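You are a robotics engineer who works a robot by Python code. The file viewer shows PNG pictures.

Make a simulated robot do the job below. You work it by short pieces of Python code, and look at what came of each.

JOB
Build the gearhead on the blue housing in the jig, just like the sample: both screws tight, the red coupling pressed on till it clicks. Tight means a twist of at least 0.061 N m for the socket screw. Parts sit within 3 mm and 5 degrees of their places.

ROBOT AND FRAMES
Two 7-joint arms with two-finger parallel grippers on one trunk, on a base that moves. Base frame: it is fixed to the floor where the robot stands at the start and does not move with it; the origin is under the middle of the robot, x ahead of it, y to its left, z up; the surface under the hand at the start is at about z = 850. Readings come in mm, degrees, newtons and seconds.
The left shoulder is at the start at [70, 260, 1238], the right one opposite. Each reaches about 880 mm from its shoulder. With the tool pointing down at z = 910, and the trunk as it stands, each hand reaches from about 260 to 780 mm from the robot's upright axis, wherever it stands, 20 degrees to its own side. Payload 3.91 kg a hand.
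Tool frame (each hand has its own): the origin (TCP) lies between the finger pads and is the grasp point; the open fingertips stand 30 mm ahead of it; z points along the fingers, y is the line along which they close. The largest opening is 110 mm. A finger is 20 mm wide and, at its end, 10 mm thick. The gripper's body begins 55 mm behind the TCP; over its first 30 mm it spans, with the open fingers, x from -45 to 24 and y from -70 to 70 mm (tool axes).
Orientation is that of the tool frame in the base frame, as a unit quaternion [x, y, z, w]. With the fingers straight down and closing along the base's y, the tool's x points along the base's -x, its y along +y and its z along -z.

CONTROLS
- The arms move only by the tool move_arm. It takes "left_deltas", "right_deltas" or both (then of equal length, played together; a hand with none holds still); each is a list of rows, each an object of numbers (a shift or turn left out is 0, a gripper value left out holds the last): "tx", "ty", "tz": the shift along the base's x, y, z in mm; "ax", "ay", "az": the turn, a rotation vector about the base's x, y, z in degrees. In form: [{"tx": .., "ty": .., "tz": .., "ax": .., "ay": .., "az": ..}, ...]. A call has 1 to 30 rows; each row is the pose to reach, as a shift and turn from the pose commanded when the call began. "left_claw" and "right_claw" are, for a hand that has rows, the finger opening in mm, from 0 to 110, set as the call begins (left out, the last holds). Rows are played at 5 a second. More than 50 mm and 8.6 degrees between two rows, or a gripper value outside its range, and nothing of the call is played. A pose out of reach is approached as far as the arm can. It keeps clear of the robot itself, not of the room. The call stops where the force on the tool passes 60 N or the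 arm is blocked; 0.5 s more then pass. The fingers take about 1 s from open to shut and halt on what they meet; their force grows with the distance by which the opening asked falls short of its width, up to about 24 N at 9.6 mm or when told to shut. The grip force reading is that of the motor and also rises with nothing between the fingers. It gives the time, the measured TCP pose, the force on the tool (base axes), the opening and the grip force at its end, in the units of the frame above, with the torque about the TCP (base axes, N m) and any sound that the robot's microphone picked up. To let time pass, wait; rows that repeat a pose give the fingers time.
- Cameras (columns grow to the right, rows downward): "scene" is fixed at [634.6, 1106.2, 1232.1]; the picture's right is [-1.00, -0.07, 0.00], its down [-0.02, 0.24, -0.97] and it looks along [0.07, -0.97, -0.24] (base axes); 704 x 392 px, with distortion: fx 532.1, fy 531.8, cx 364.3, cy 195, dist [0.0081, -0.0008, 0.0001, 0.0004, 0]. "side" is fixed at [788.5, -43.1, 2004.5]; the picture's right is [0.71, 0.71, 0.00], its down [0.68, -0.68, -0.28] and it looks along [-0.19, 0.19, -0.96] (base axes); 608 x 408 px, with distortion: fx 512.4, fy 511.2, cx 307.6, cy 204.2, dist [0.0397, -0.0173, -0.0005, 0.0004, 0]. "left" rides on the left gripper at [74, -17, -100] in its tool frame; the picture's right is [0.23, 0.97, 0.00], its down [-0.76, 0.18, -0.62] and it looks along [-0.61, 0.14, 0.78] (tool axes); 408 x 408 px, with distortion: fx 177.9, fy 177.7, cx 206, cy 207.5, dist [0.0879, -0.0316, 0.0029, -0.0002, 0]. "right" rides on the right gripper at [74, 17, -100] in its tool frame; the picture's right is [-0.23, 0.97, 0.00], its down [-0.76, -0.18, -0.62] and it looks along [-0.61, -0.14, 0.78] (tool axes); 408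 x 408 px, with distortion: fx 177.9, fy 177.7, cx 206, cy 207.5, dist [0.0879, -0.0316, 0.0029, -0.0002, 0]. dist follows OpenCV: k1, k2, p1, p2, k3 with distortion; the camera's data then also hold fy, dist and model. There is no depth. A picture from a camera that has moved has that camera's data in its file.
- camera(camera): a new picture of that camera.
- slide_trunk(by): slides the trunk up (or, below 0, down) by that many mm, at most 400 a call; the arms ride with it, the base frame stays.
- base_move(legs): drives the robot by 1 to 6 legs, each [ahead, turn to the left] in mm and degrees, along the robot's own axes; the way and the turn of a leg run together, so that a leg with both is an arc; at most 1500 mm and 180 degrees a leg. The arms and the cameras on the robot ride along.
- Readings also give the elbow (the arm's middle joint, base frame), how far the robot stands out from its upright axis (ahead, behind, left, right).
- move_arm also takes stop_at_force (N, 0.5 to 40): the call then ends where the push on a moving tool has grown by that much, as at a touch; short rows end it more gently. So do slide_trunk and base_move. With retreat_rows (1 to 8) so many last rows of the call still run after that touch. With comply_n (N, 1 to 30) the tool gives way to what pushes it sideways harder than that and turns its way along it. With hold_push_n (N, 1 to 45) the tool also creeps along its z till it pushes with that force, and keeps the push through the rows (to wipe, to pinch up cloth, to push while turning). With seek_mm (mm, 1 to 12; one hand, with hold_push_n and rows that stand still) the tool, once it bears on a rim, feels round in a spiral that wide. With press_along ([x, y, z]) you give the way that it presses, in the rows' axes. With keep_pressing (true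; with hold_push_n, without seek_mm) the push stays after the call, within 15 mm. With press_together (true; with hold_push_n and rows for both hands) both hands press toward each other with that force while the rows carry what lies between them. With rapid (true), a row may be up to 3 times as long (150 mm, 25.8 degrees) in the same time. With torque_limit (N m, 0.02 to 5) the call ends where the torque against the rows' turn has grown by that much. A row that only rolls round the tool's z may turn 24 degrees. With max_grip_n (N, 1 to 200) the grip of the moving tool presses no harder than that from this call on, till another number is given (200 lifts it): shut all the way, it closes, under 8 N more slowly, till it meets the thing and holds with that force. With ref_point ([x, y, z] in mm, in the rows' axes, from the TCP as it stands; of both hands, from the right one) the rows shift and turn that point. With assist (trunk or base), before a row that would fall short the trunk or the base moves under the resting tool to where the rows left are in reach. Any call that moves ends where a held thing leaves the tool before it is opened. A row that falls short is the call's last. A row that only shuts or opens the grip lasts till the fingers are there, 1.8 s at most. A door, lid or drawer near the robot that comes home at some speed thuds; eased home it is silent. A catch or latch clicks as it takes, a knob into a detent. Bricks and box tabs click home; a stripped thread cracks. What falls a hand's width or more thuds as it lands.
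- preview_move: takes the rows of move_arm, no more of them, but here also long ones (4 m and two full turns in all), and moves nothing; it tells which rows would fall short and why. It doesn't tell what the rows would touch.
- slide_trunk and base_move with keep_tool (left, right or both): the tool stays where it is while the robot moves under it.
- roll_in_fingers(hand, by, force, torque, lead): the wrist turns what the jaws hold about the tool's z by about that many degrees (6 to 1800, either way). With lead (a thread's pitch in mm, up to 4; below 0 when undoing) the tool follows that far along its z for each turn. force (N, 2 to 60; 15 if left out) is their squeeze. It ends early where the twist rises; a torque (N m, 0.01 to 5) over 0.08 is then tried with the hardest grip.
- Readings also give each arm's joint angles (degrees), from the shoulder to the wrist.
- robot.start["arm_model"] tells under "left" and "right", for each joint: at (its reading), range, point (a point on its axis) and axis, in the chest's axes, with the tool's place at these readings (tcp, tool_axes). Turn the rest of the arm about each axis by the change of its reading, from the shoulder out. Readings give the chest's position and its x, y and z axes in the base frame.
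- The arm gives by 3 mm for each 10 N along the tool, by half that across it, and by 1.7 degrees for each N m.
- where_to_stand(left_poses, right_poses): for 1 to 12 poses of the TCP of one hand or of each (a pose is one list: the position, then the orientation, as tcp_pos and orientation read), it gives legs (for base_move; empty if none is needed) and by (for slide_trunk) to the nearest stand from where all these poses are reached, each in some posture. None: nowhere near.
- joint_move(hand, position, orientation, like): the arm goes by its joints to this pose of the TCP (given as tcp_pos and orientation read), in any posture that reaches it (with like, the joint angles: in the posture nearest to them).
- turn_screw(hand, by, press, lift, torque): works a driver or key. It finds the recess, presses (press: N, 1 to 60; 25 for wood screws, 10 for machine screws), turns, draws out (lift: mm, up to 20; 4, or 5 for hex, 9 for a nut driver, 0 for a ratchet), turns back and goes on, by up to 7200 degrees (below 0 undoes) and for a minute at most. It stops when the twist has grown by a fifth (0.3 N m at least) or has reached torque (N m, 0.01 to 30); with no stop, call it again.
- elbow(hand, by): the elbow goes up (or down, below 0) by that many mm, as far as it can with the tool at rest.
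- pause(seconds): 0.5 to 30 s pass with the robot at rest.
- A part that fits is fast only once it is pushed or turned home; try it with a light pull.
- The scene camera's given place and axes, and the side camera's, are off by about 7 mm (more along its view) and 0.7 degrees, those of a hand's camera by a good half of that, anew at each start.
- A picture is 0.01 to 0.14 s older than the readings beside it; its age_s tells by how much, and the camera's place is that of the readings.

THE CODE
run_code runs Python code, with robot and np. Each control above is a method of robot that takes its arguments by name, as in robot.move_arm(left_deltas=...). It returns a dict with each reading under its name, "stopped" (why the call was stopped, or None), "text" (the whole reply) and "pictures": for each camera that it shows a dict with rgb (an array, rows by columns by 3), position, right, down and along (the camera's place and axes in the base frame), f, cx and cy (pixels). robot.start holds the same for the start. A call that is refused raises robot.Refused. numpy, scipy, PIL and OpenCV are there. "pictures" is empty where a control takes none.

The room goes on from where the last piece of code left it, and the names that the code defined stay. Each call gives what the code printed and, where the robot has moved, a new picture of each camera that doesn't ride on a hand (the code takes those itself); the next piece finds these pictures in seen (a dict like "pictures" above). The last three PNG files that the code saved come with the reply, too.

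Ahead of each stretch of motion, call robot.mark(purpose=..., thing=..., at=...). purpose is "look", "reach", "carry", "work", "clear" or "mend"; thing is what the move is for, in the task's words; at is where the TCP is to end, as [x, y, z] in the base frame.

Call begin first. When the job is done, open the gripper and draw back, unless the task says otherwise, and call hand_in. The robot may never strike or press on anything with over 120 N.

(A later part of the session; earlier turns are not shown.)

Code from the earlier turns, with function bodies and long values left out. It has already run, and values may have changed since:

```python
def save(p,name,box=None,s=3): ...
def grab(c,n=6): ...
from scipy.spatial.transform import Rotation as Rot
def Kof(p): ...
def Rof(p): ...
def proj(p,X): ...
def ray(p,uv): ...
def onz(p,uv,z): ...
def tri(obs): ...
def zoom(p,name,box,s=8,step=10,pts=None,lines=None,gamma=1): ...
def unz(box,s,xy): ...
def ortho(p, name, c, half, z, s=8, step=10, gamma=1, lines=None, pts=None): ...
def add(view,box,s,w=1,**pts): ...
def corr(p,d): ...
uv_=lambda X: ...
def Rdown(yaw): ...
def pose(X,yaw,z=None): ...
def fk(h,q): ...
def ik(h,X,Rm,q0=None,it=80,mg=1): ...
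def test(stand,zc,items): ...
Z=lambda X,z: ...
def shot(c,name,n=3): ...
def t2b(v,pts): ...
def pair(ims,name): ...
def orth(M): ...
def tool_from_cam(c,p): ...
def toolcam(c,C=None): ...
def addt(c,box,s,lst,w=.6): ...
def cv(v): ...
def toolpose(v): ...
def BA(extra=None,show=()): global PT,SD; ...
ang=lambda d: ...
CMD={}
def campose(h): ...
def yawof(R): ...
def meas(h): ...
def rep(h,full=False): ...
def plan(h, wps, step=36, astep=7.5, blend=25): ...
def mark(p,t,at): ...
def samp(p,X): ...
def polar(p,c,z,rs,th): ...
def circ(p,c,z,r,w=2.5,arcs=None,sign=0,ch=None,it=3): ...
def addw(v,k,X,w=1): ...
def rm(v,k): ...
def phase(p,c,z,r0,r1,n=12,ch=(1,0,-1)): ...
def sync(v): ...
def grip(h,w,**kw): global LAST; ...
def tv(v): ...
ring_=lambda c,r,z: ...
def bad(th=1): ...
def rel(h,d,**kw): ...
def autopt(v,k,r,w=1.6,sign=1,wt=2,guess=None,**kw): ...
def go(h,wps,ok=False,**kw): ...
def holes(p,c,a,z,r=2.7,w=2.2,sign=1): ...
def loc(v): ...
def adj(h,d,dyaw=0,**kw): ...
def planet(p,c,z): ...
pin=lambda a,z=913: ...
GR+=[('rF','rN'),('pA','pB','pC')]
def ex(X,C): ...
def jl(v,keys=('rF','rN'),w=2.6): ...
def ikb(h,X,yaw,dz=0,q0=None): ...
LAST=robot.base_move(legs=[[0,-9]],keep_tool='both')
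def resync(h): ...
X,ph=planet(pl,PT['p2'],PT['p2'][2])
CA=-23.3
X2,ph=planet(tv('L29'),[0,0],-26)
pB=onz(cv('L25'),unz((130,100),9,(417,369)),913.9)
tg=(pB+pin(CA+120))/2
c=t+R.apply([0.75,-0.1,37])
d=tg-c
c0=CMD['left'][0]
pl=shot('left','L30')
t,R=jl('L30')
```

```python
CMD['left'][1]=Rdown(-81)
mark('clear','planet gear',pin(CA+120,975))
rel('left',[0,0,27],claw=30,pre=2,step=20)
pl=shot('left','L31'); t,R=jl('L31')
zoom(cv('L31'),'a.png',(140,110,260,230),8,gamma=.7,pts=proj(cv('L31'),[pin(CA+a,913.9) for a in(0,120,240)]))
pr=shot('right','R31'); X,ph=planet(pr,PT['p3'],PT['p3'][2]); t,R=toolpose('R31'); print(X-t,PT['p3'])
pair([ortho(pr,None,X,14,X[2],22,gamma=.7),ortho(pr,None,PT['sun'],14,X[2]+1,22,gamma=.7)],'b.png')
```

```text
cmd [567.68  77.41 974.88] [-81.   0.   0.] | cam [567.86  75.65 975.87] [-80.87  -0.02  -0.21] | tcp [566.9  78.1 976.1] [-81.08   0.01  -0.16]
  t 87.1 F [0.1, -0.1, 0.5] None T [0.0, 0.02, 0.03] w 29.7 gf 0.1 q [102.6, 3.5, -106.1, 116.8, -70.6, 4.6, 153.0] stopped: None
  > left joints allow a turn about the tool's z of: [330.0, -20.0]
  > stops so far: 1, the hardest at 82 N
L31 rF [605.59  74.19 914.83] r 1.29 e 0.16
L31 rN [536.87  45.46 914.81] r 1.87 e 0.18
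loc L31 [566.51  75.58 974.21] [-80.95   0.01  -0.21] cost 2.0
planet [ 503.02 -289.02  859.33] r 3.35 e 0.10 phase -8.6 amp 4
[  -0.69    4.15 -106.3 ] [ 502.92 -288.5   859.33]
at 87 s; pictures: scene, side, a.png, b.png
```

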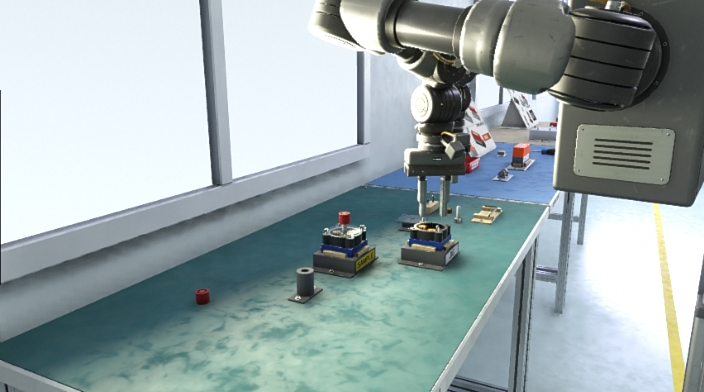

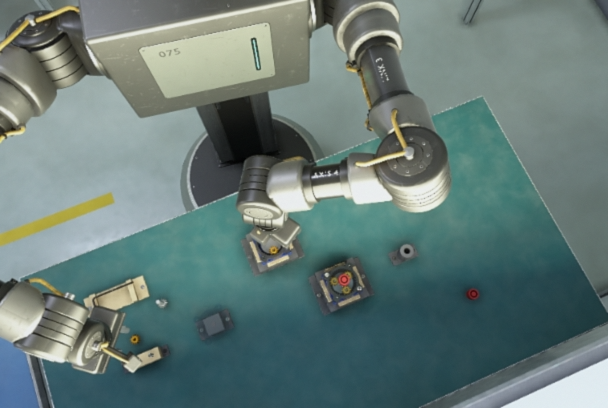

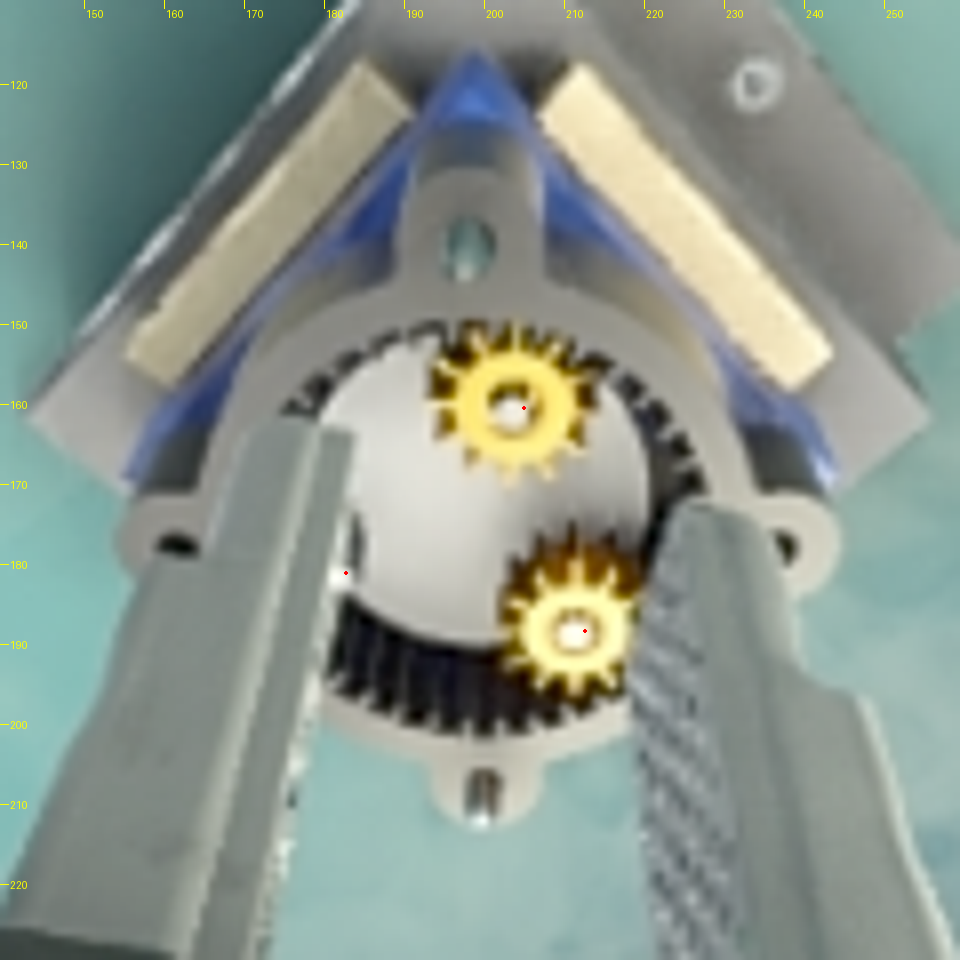

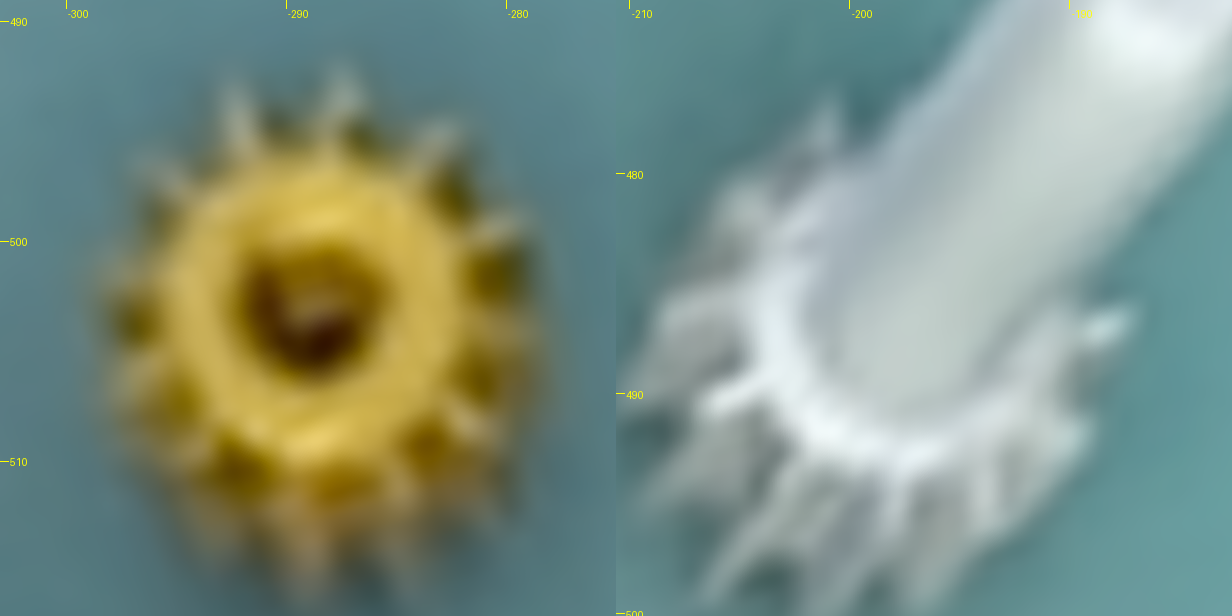

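```python
rm('L31','rF'); rm('L31','rN')
mark('reach','red coupling',Z(PT['cpl'],886))
go('left',[([680,215,995],-88),([925,290,975],-100),(Z(PT['cpl'],935),-100)],blend=25,claw=36)
mark('reach','planet gear',Z(PT['p3'],886))
d=X-t; c0=CMD['right'][0]
go('right',[(c0+Z(d,-30),-145),(c0+Z(d,-58),-143.6)],step=14,blend=8)
pr=shot('right','R32'); X,ph=planet(pr,PT['p3'],PT['p3'][2]); t,R=toolpose('R32'); print(X-t)
zoom(pr,'a.png',(50,50,320,250),5.5,pts=proj(pr,[PT[k] for k in('p3','s1','s2','sun','kL','kS','rs1','rs2','bk1','rk2','rk3')]))
pl=shot('left','L32'); zoom(pl,'b.png',(150,120,260,220),8,gamma=.7,pts=proj(pl,[PT['cpl']]))
```

```text
cmd [959.55 297.12 935.  ] [-100.    0.    0.] | cam [960.81 297.74 935.84] [-100.     -0.14   -0.15] | tcp [960.4 297.8 934.2] [-99.98  -0.01  -0.16]
  t 90.6 F [0.9, 0.5, 0.9] None T [-0.02, 0.0, 0.04] w 36.3 gf 0.1 q [99.0, 35.7, -125.3, 63.8, -65.6, 19.7, 51.8] stopped: None
  > left joints allow a turn about the tool's z of: [230.0, -130.0]
  > stops so far: 1, the hardest at 82 N
cmd [ 501.55 -289.25  907.63] [-143.6    0.     0. ] | cam [ 503.37 -288.81  908.47] [-143.82   -0.21   -0.  ] | tcp [ 503.2 -288.5  907.7] [-143.89   -0.11   -0.04]
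  t 92.2 F [-0.9, -1.0, -0.4] None T [-0.03, 0.01, 0.0] w 31.9 gf 0.1 q [99.8, 35.7, -123.8, 95.7, -61.5, 5.3, -98.9] stopped: None
  > right joints allow a turn about the tool's z of: [270.0, -80.0]
  > stops so far: 1, the hardest at 82 N
planet [ 502.86 -289.36  859.33] r 3.30 e 0.09 phase -9.3 amp 10
[ -0.5   -0.55 -49.14]
at 92 s; pictures: scene, side, a.png, b.png
```

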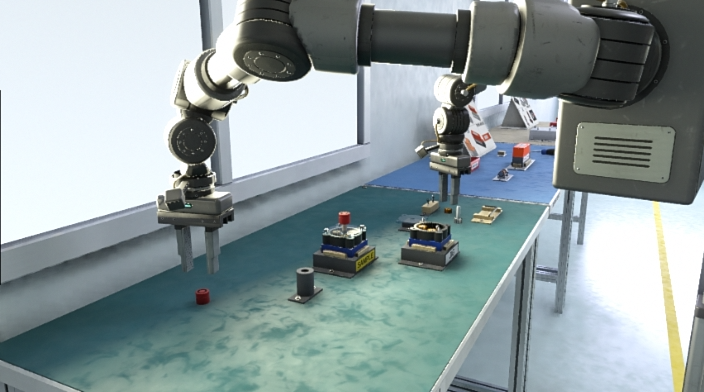

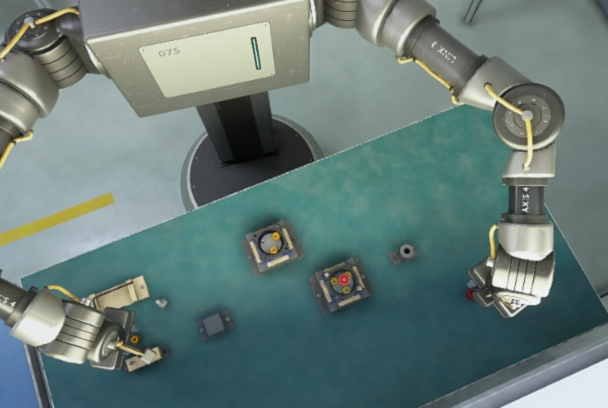

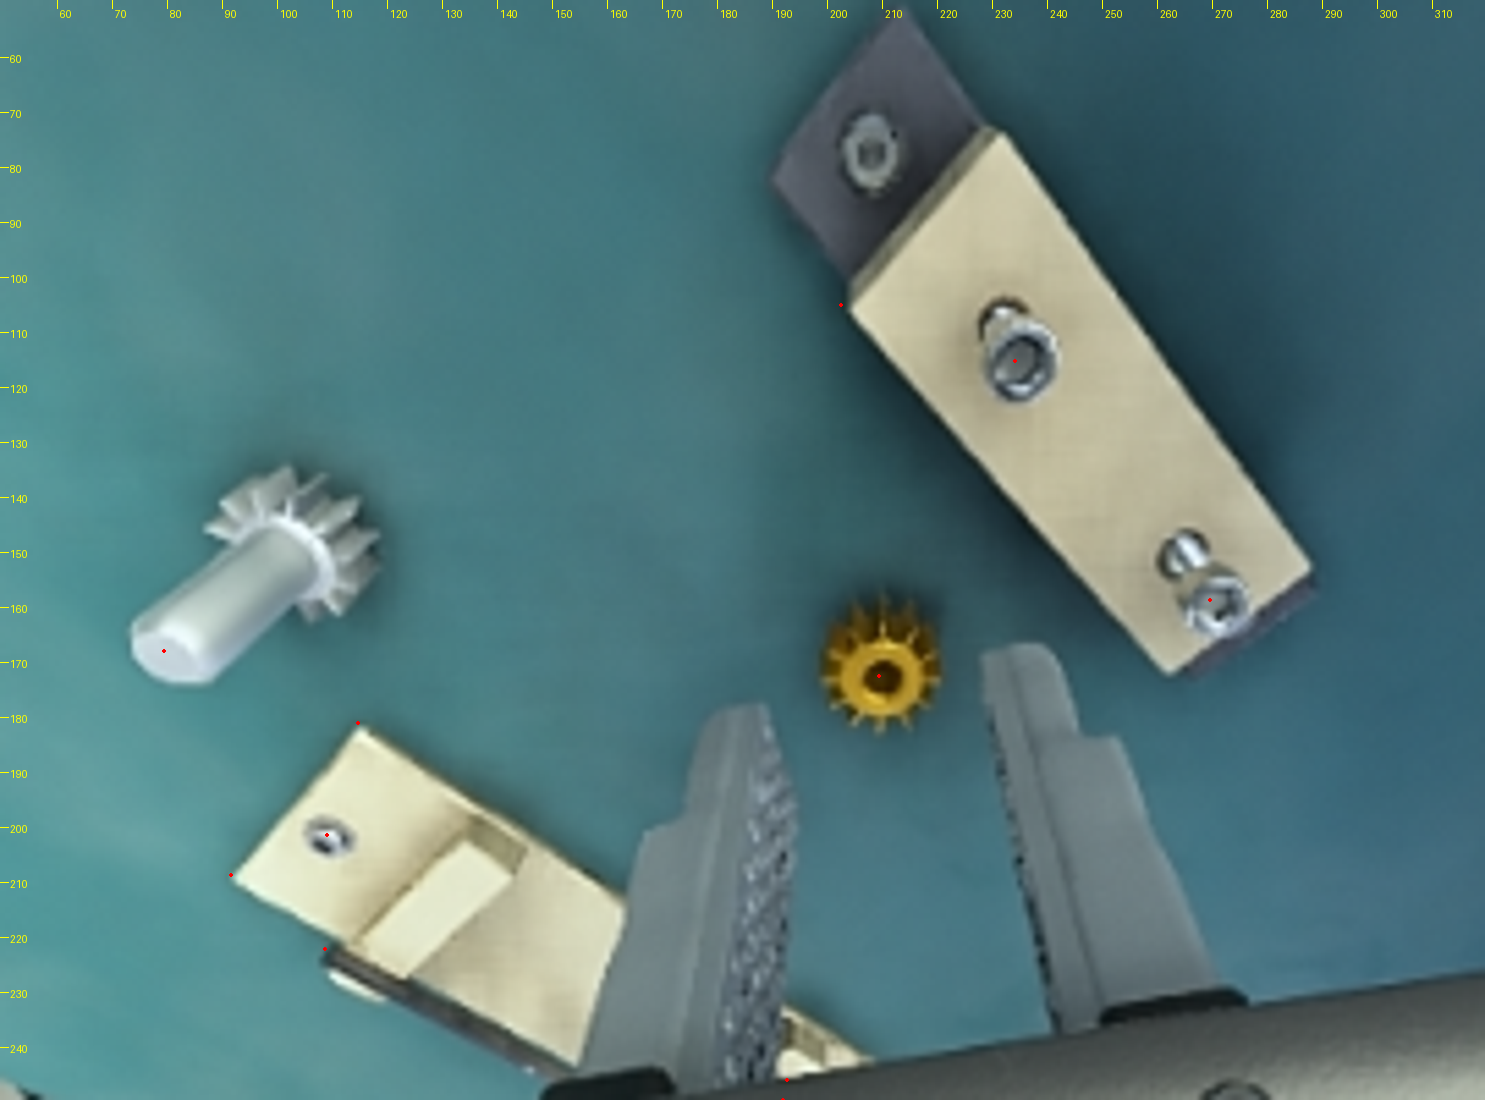

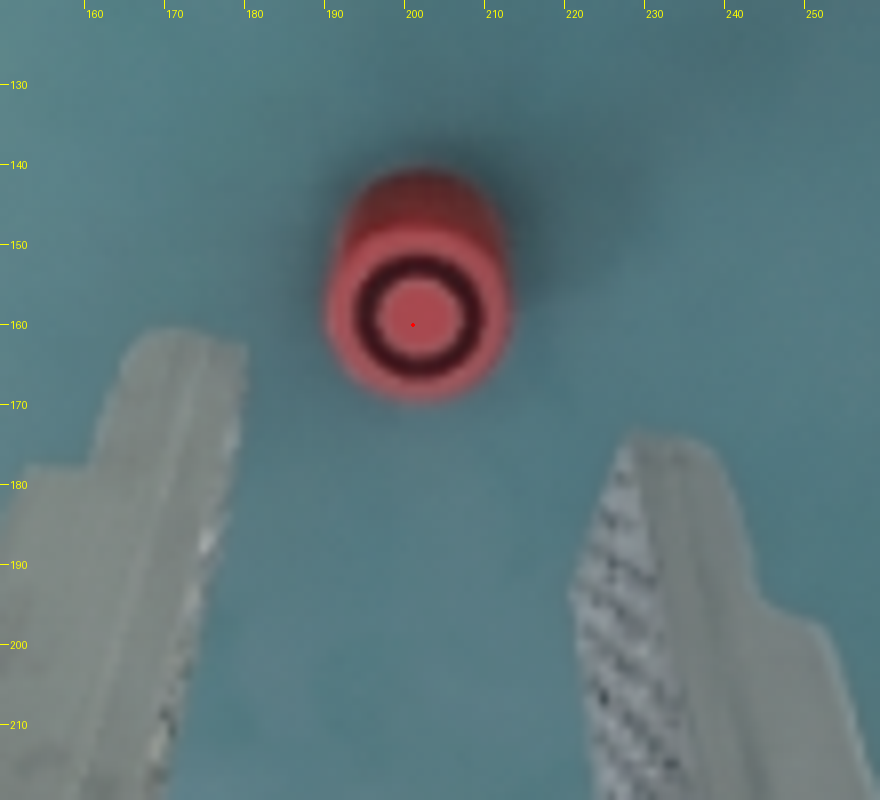

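```python
addw('R32','p3',X,1.5)
add('R32',(50,50),5.5,s2=(1022,363),s1=(1215,605),sun=(165,655),rs2=(329,836),rk3=(360,725),rk2=(233,879),kL=(324,951),bk1=(849,309),bk2=(1169,677),bk3=(1314,568),bk4=(1003,131),bs=(871,153))
add('R6',(185,80),14,bk2=(848,912),bk3=(1096,647)); add('R6',(0,0),3.7,bk4=(779,261),bs=(723,281))
addt('right',(50,50),5.5,[((10,-16,30),(768,703)),((-10,-16,30),(799,812)),((10,16,30),(981,652))])
GR[7]=('bk1','bk2','bk3','bk4')
BA(ex,['p3','s1','s2','sun','bk1','bk2','kL'])
t,R=toolpose('R32'); d=PT['p3']-t; print(d)
adj('right',[d[0],d[1],d[2]+26.2],-.4,step=6,stop_at_force=6)
pr=shot('right','R33'); X2,ph=planet(tv('R33'),[0,0],-26); assert np.linalg.norm(X2[:2])<3
grip('right',0,max_grip_n=14); assert 17<LAST['right_grip_width']<22
pr=shot('right','R34'); X2,ph=planet(tv('R34'),[0,0],-26); zoom(pr,'b.png',(170,90,310,220),8,gamma=.7)
mark('carry','planet gear',pin(CA+240,947))
go('right',[(Z(PT['p3'],975),None),([525,-120,995],-141),(pin(CA+240,988),-141),(pin(CA+240,972),-141)],blend=22,step=34)
rel('right',[0,0,-13],step=5)
pr=shot('right','R35')
zoom(pr,'a.png',(120,40,310,230),6.5,gamma=.8,pts=proj(pr,[PT[k] for k in('d1t','d2t','hk1','hk2','jp1','jp2','jb1','jb2','js','rF','rN')]+[pin(CA+a,913.9) for a in(0,120,240)]))
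X2,ph=planet(tv('R35'),[0,0],-26)
```

```text
cost 112.52101083748862 443
scene [ 0.51 -2.67  4.42  0.34  0.33  0.09] [1.69 1.93 1.64 0.11 0.09 0.12]
side [-3.04 -1.56 -1.6  -0.05  0.19  0.49] [2.89 3.68 1.5  0.18 0.14 0.08]
left [ 2.62  0.5   6.76 -0.12  0.18 -0.08] [0.42 0.36 0.33 0.14 0.15 0.09]
right [-4.08 -1.01 -2.13  0.03  0.06  0.48] [0.46 0.45 0.55 0.15 0.14 0.11]
  L23 [ 0.4   0.36 -0.75 -0.07 -0.01 -0.02]
  L24 [-0.61 -1.18  0.06  0.03 -0.01 -0.02]
  L25 [ 0.85  0.37 -0.46 -0.01  0.01  0.02]
  L29 [-0.01 -1.04 -0.21  0.03 -0.    0.02]
  L30 [-0.78 -1.05  0.04  0.03 -0.02  0.03]
  R32 [-0.5  -0.32  0.27  0.02  0.02 -0.08]
p3 [ 503.11 -288.66  859.33] [0.68 0.73 0.7 ] scene0:0.3 side0:0.1 right0:0.2 R1:0.1 R6:0.1 R32:0.1
s1 [ 542.28 -317.62  887.47] [0.68 0.89 1.02] R1:0.2 right0:0.3 scene0:0.5 R6:0.2 R32:0.1
s2 [ 557.45 -280.9   887.48] [0.62 0.75 1.02] right0:0.1 scene0:0.7 R6:0.2 R32:0.2
sun [ 486.24 -196.74  892.03] [0.61 0.63 0.73] scene0:0.5 side0:0.2 right0:0.1 R1:0.3 R6:0.2 R32:0.1
bk1 [ 551.99 -262.23  868.59] [0.62 0.7  1.34] R6:0.2 side0:0.5 right0:0.4 R32:0.1
bk2 [ 524.82 -327.8   868.62] [0.79 0.99 1.35] R32:0.2 R6:0.2
kL [ 407.26 -209.96  863.7 ] [0.69 0.68 0.76] scene0:0.3 side0:0.1 right0:0.3 R1:0.3 R6:0.4 R32:0.3
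[ -0.19  -0.3  -48.7 ]
cmd [ 501.36 -289.56  885.13] [-144.    0.    0.] | cam [ 503.1  -290.06  886.85] [-143.82   -0.32   -0.13] | tcp [ 501.2 -290.1  885.9] [-143.89   -0.07   -0.14]
  t 93.6 F [0.7, 0.6, 0.0] None T [-0.01, 0.02, 0.01] w 31.9 gf 0.2 q [97.2, 35.3, -124.2, 94.0, -59.8, 3.9, -99.9] stopped: None
  > right joints allow a turn about the tool's z of: [280.0, -80.0]
  > stops so far: 1, the hardest at 82 N
planet [ -1.17  -0.34 -26.  ] r 3.20 e 0.08 phase 14.7 amp 12
cmd [ 501.36 -289.56  885.13] [-144.    0.    0.] | cam [ 503.08 -289.7   885.79] [-143.84    0.3     0.09] | tcp [ 502.5 -288.4  885.8] [-143.89    0.33    0.11]
  t 94.6 F [-0.5, 0.9, 0.5] [-0.07, 0.01, 0.15] T [0.03, 0.01, 0.02] w 19.2 gf 12.9 q [97.1, 35.6, -124.1, 94.4, -59.4, 3.5, -99.9] stopped: None
  > right joints allow a turn about the tool's z of: [280.0, -80.0]
  > stops so far: 1, the hardest at 82 N
planet [ -0.78   0.08 -26.  ] r 3.39 e 0.14 phase 13.2 amp 8
cmd [555.14  49.92 972.  ] [-141.    0.    0.] | cam [558.33  49.76 972.7 ] [-140.9    -0.02    0.08] | tcp [557.3  48.5 972.3] [-140.85    0.11    0.04]
  t 98.1 F [0.3, -0.2, -0.6] None T [0.0, -0.03, 0.0] w 19.2 gf 12.3 q [103.4, -2.7, -107.5, 110.1, -68.6, 6.3, -49.0] stopped: None
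  > right joints allow a turn about the tool's z of: [220.0, -130.0]
  > stops so far: 1, the hardest at 82 N
cmd [555.14  49.92 959.  ] [-141.    0.    0.] | cam [557.11  48.79 959.44] [-140.89   -0.05    0.1 ] | tcp [557.   50.  958.5] [-140.85    0.11    0.04]
  t 99.3 F [0.2, 0.7, -0.4] None T [0.03, 0.0, -0.01] w 19.2 gf 12.3 q [101.8, -3.0, -108.5, 109.6, -68.1, 4.7, -49.4] stopped: None
  > right joints allow a turn about the tool's z of: [220.0, -130.0]
  > stops so far: 1, the hardest at 82 N
planet [ -1.14   0.03 -26.  ] r 3.29 e 0.13 phase 13.3 amp 10
at 99 s; pictures: scene, side, b.png, a.png
```

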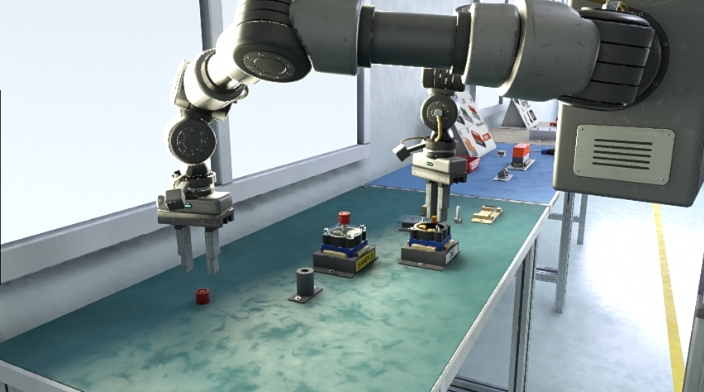

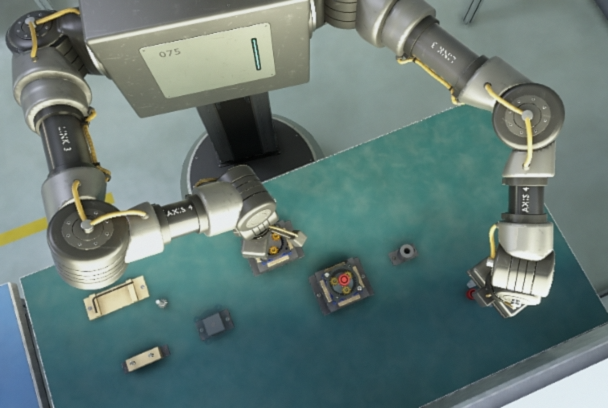

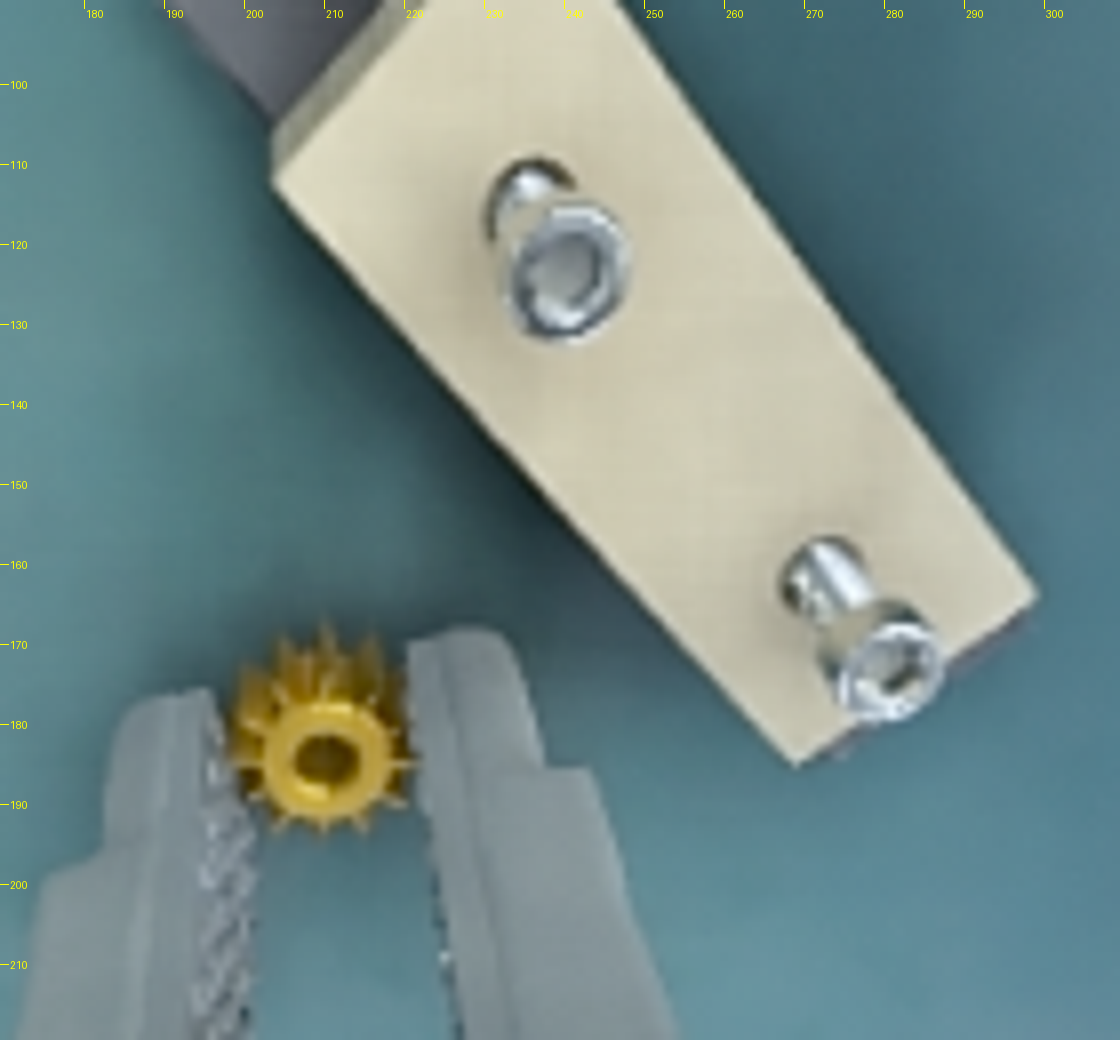

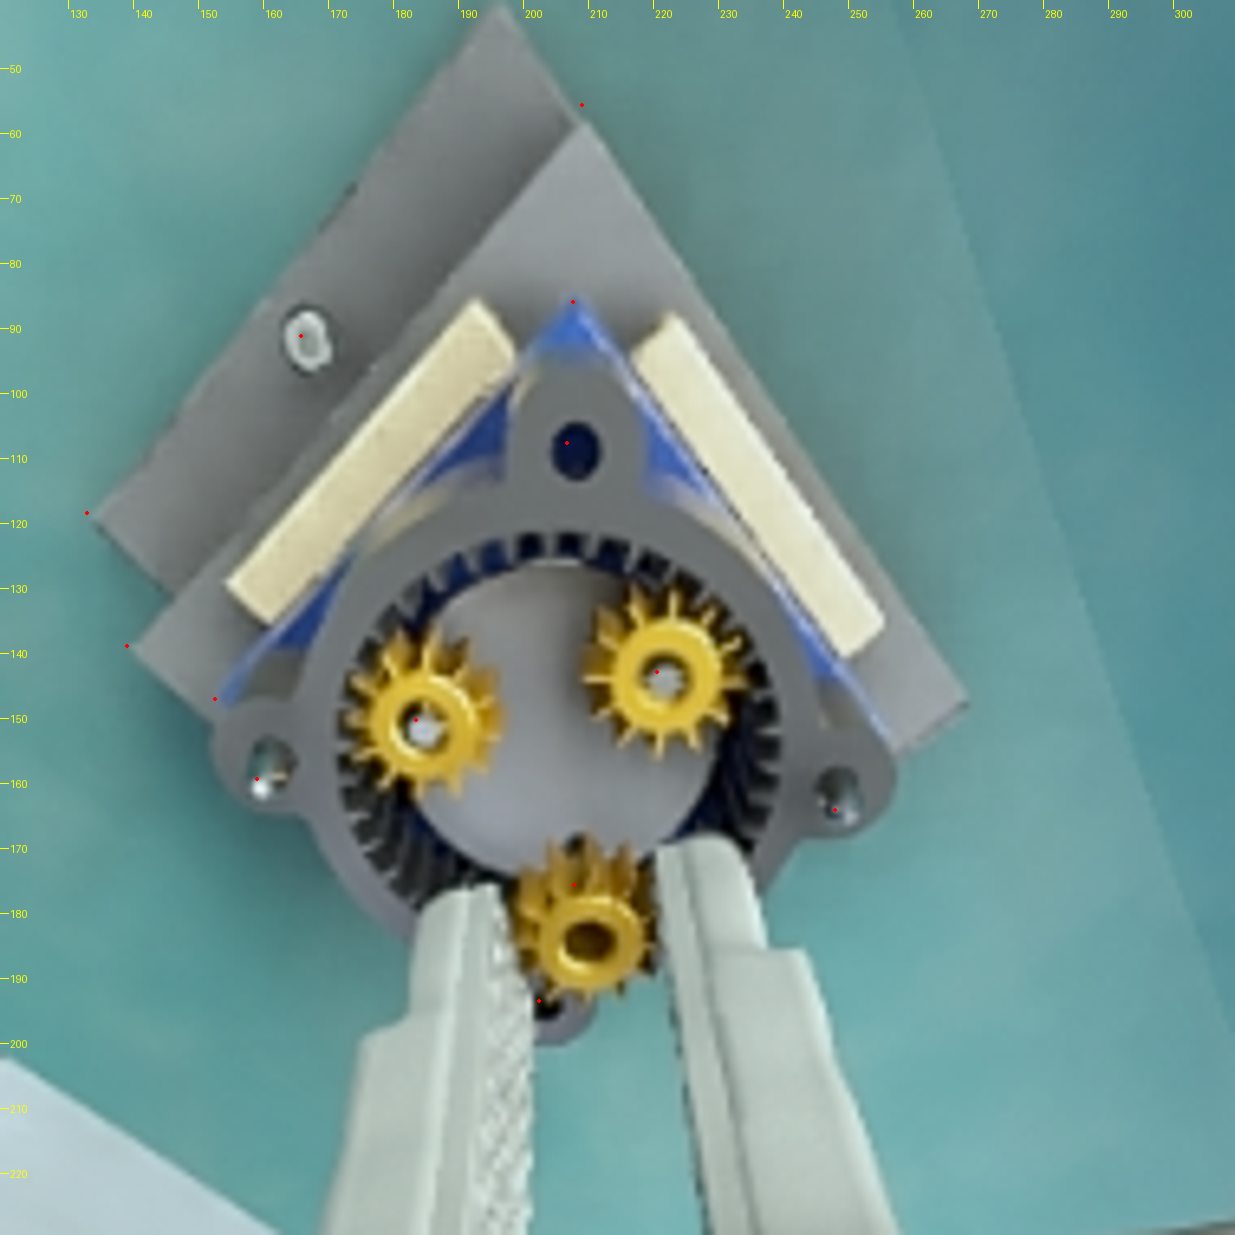

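```python
add('R34',(170,90),8,s2=(570,270),s1=(891,671),bk1=(272,180),bk2=(796,769),bk3=(1042,596))
add('R35',(120,40),6.5,jp1=(92,518),jb1=(132,651),jb2=(584,119),js=(308,340),hk2=(579,312),d2t=(847,818),jb3=(972,704))
autopt('R35','rF',2.7,w=2.6,it=4)
add('L20',(130,50),7,jb3=(703,1003),w=.5); add('L10',(130,50),7,jb3=(709,993),jb4=(201,887)); add('L29',(130,80),7,jb4=(52,628),jb1=(462,137),jb2=(903,637),jp2=(949,498),js=(737,323))
BA(ex,['hc','rF','rN','s1','s2','jb3'])
t,R=toolpose('R35'); print(t,yawof(R)); pr=cv('R35')
HC=Z((PT['rF']+PT['rN'])/2,PT['hc'][2])
Q=onz(pr,unz((120,40),6.5,[(665,680),(424,729)]),913.9); print(Q,HC,[ang(q-HC) for q in Q],np.linalg.norm((Q-HC)[:,:2],axis=1))
m=Q.mean(0); e=Q[1]-Q[0]; pC=m+np.array([-e[1],e[0],0])*np.sqrt(3)/2; print(pC,pin(CA+240))
print(circ(tv('R35'),[-1,0],-26.3,7,1.5,sign=-1),circ(tv('R34'),[-1,0],-26.3,7,1.5,sign=-1))
print([phase(pr,q,912.5,8.5,10) for q in Q],phase(pr,HC,914.5,27.5,28.5,36,(0,0,1)))
```

```text
R35 rF [603.31  73.24 914.96] r 2.75 e 0.05
cost 125.92346434126894 479
scene [ 0.62 -2.79  4.59  0.33  0.33  0.08] [1.65 1.91 1.61 0.11 0.08 0.12]
side [-2.84 -1.52 -1.67 -0.05  0.17  0.48] [2.86 3.67 1.43 0.18 0.14 0.07]
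left [ 2.81  0.55  6.78 -0.11  0.11 -0.09] [0.39 0.33 0.32 0.12 0.14 0.09]
right [-4.24 -1.01 -2.17  0.04  0.11  0.45] [0.42 0.4  0.51 0.13 0.13 0.1 ]
  L25 [ 0.92  0.52 -0.43 -0.01  0.01  0.02]
  L29 [-0.05 -0.91 -0.23  0.    0.01  0.01]
  L30 [-0.8  -0.9   0.06  0.02 -0.02  0.03]
  R32 [-0.28 -0.39  0.3   0.01  0.02 -0.06]
  R34 [-0.81  0.04  0.02  0.03  0.   -0.03]
  R35 [-0.71 -0.81 -0.16  0.02  0.02 -0.04]
hc [569.41  59.84 895.53] [0.31 0.35 0.5 ] scene0:0.3 side0:0.3 left0:0.3 R1:0.1
rF [603.72  74.38 914.99] [0.3  0.35 0.49] L20:0.1 L23:0.1 S23:0.1 L24:0.0 L25:0.0 L29:0.0 L30:0.0 R35:0.1
rN [535.7   46.23 915.05] [0.31 0.36 0.48] L20:0.2 L23:0.2 S23:0.2 L24:0.0 L25:0.0 L29:0.1 L30:0.0
s1 [ 542.31 -317.81  887.4 ] [0.61 0.82 0.96] R1:0.2 right0:0.2 scene0:0.5 R6:0.2 R32:0.1 R34:0.1
s2 [ 557.63 -280.98  887.38] [0.56 0.67 0.97] right0:0.1 scene0:0.7 R6:0.4 R32:0.1 R34:0.3
jb3 [593.72  -0.69 877.16] [0.46 1.23 2.07] R35:0.3 L20:0.4 L10:0.5
[557.51  49.72 959.04] [-140.84   -0.03    0.09]
[[586.19  53.32 913.9 ]
 [567.4   78.21 913.9 ]] [569.71  60.3  895.53] [np.float64(-22.96001870693373), np.float64(97.35928947627599)] [17.9  18.05]
[555.24  49.49 913.9 ] [555.28  49.55 913.  ]
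(array([ -0.73,  -0.07, -26.3 ]), np.float64(6.9640082325387915), np.float64(0.10085302311844568)) (array([ -0.69,  -0.11, -26.3 ]), np.float64(6.951699606350221), np.float64(0.09919369423573343))
[(np.float64(-7.766592239733369), np.float64(20.8632211825853)), (np.float64(-11.265504162775004), np.float64(16.960827969475982))] (np.float64(-2.5013425730046115), np.float64(20.06158950914152))
at 99 s; pictures: none, as the robot has not moved
```

```python
po=np.array([0.7,-0.1,37.5]); tg=pC
d=tg-(t+R.apply(po)); print(d)
adj('right',Z(d,-5.5),0,step=2)
pr=shot('right','R36'); t,R=jl('R36',('rF',)); d=tg-(t+R.apply(po)); print(d)
c0=CMD['right'][0]; assert np.linalg.norm(d[:2])<1.5
go('right',[(c0+Z(d*.7,-1),None),(c0+Z(d*.7,946.0-t[2]),None)],step=2,blend=0,stop_at_force=4,ok=True)
pr=shot('right','R37'); t,R=jl('R37',('rF',)); planet(tv('R37'),[0,0],-26); print(tg-(t+R.apply(po)))
zoom(cv('R37'),'a.png',(140,100,270,220),8,gamma=.7)
```

```text
[-2.76 -0.69 -7.64]
cmd [552.37  49.23 953.5 ] [-141.    0.    0.] | cam [553.29  48.82 954.44] [-140.91   -0.      0.21] | tcp [553.8  49.5 953.9] [-140.85    0.07    0.15]
  t 100.7 F [0.4, 0.9, 0.1] None T [0.03, 0.01, 0.02] w 19.2 gf 12.9 q [101.2, -2.9, -109.0, 110.1, -68.0, 3.7, -49.0] stopped: None
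  > right joints allow a turn about the tool's z of: [220.0, -130.0]
  > stops so far: 1, the hardest at 82 N
R36 rF [602.78  73.34 914.99] r 2.77 e 0.00
loc R36 [554.18  49.81 954.17] [-140.91    0.03    0.2 ] cost 0.6
[ 0.48 -0.75 -2.77]
cmd [553.37  49.   946.84] [-140.82   -0.06    0.17] | cam [553.91  48.61 946.73] [-140.82   -0.06    0.17] | tcp [553.1  49.2 946.9] [-140.85    0.11    0.04]
  t 102.6 F [-0.7, -1.2, 0.4] None T [0.02, 0.02, 0.0] w 19.2 gf 12.2 q [101.1, -3.2, -110.1, 109.6, -66.9, 3.5, -49.2] stopped: stopped in row 6 (right hand): the force on the tool changed by as much as was asked; the commanded pose now lies on the row's line, as far along as the tool got
  > right joints allow a turn about the tool's z of: [220.0, -130.0]
  > stops so far: 1, the hardest at 82 N
  > stopped in row 6 (right hand): the force on the tool changed by as much as was asked; the commanded pose now lies on the row's line, as far along as the tool got
R37 rF [603.01  73.7  914.99] r 2.75 e 0.05
loc R37 [554.59  49.27 946.53] [-140.83   -0.04    0.16] cost 0.3
planet [ -1.29  -0.03 -26.  ] r 3.29 e 0.15 phase 13.2 amp 8
[ 0.12 -0.2   4.87]
at 103 s; pictures: scene, side, a.png
```

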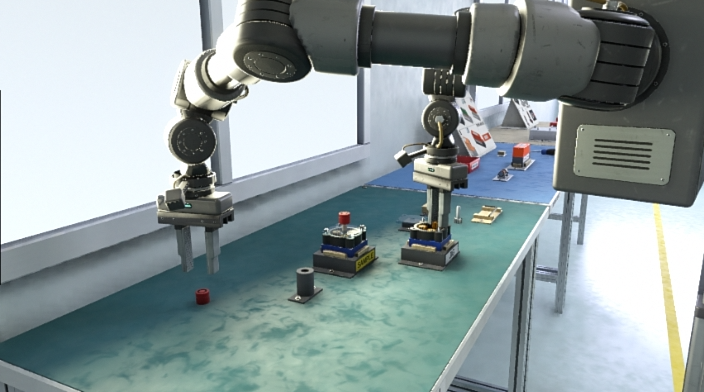

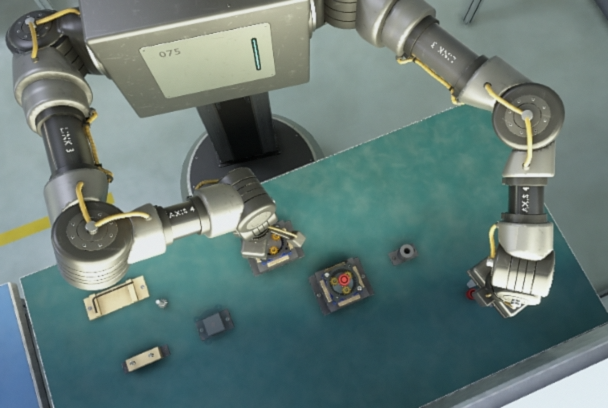

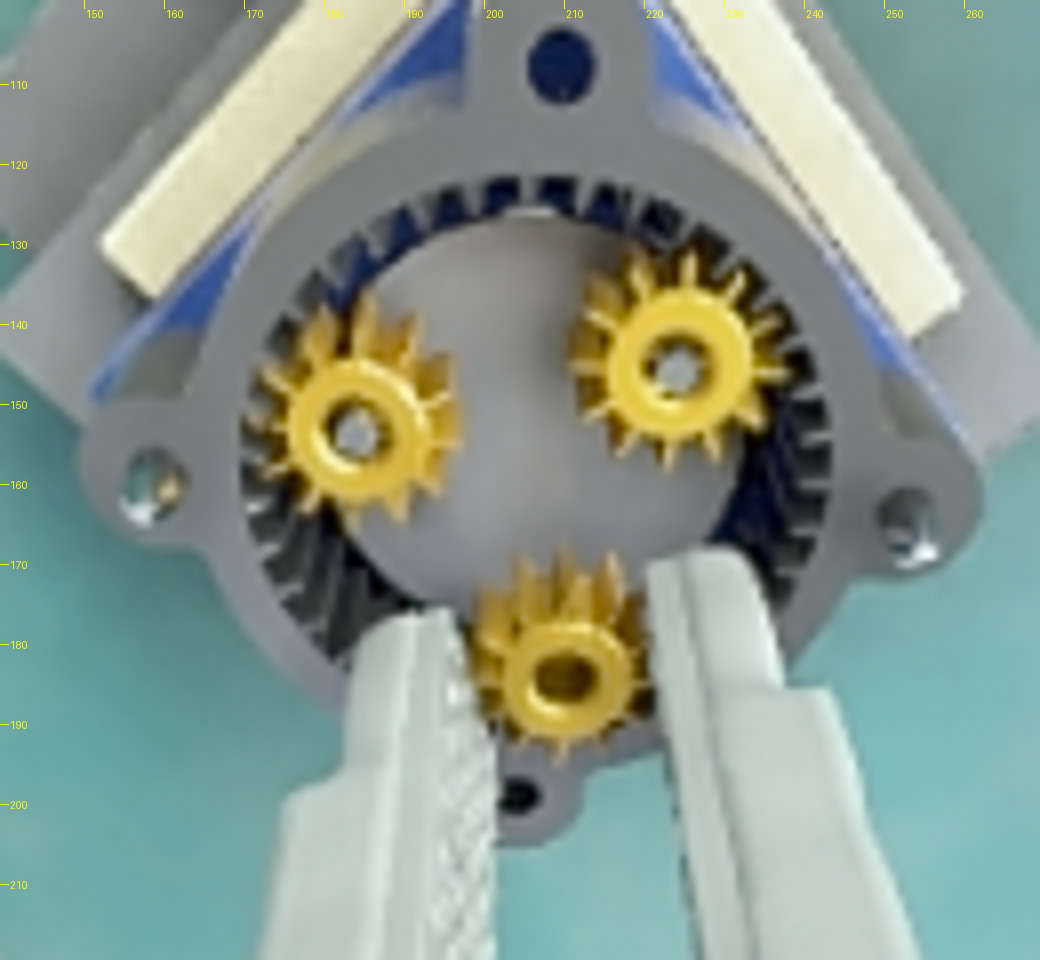

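```python
CMD['right'][1]=Rdown(-141)
mark('clear','planet gear',pin(CA+240,975))
rel('right',[0,0,27],claw=30,pre=2,step=20)
pr=shot('right','R38'); t,R=jl('R38'); pr=cv('R38')
zoom(pr,'a.png',(150,100,265,200),9,gamma=.7,pts=proj(pr,[pin(CA+a,913.9) for a in(0,120,240)]))
PL=[circ(pr,pin(CA+a),912.5,7,1.5,sign=-1,ch=[1,1,-1]) for a in(0,120,240)]; print(PL); print([phase(pr,q[0],912.5,8.5,10) for q in PL],[ang(q[0]-HC) for q in PL])
mark('reach','sun gear',Z(PT['sun'],902))
go('right',[([525,-80,985],-141),(Z(PT['sun'],965),-141),(Z(PT['sun'],945),-141)],blend=20)
rel('right',[0,0,-14],step=6,stop_at_force=6)
pr=shot('right','R39'); zoom(pr,'b.png',(160,120,270,220),9,gamma=.8,pts=proj(pr,[PT['sun'],Z(PT['sun'],860)]))
zoom(pr,'c.png',(0,0,408,260),3.6,gamma=.8,pts=proj(pr,[PT[k] for k in('s1','s2','sun','kL','kS','rs1','rs2','bk1','rk2','rk3','cov','cvA','cvB','cvD')]))
```

```text
cmd [553.37  49.   973.84] [-141.    0.    0.] | cam [553.01  50.69 975.84] [-140.86   -0.05    0.08] | tcp [553.2  49.7 975.5] [-140.85    0.07    0.15]
  t 104.2 F [0.8, -0.4, 0.8] None T [0.02, 0.0, 0.01] w 30.3 gf 0.0 q [104.0, -2.6, -107.6, 111.1, -68.1, 6.5, -48.1] stopped: None
  > right joints allow a turn about the tool's z of: [220.0, -130.0]
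  > stops so far: 1, the hardest at 82 N
R38 rF [602.39  75.25 914.99] r 2.74 e 0.05
R38 rN [533.99  46.98 915.05] r 2.58 e 0.05
loc R38 [554.22  49.76 975.07] [-140.85   -0.03    0.11] cost 1.0
[(array([586.17,  53.17, 912.5 ]), np.float64(6.96268790332293), np.float64(0.10193486557927534)), (array([566.99,  78.44, 912.5 ]), np.float64(6.911301952306393), np.float64(0.10932687569371558)), (array([554.81,  49.29, 912.5 ]), np.float64(7.217833567222959), np.float64(0.15165049274347675))]
[(np.float64(-7.672880337584587), np.float64(20.918688783186102)), (np.float64(-9.784493125595771), np.float64(14.414347539747137)), (np.float64(-7.469002518195993), np.float64(14.931350189536039))] [np.float64(-23.42716866271348), np.float64(98.53538428690393), np.float64(-143.55429620486981)]
cmd [ 486.26 -196.88  945.  ] [-141.    0.    0.] | cam [ 487.62 -196.67  944.28] [-140.84   -0.02    0.13] | tcp [ 488.  -197.5  944.8] [-140.74    0.      0.  ]
  t 106.5 F [-1.0, 0.3, 0.0] None T [-0.01, -0.02, 0.0] w 30.3 gf 0.0 q [103.2, 32.9, -118.4, 114.0, -66.3, 1.6, -82.1] stopped: None
  > right joints allow a turn about the tool's z of: [250.0, -90.0]
  > stops so far: 1, the hardest at 82 N
cmd [ 486.26 -196.88  931.  ] [-141.    0.    0.] | cam [ 488.38 -196.68  932.25] [-140.87   -0.08    0.18] | tcp [ 487.  -196.9  931.4] [-140.85    0.      0.  ]
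  t 107.7 F [0.4, -0.5, 0.5] None T [-0.01, -0.04, -0.01] w 30.3 gf 0.1 q [102.2, 32.3, -120.1, 113.3, -64.4, 0.4, -82.5] stopped: None
  > right joints allow a turn about the tool's z of: [250.0, -90.0]
  > stops so far: 1, the hardest at 82 N
at 108 s; pictures: scene, side, a.png, b.png, c.png
```

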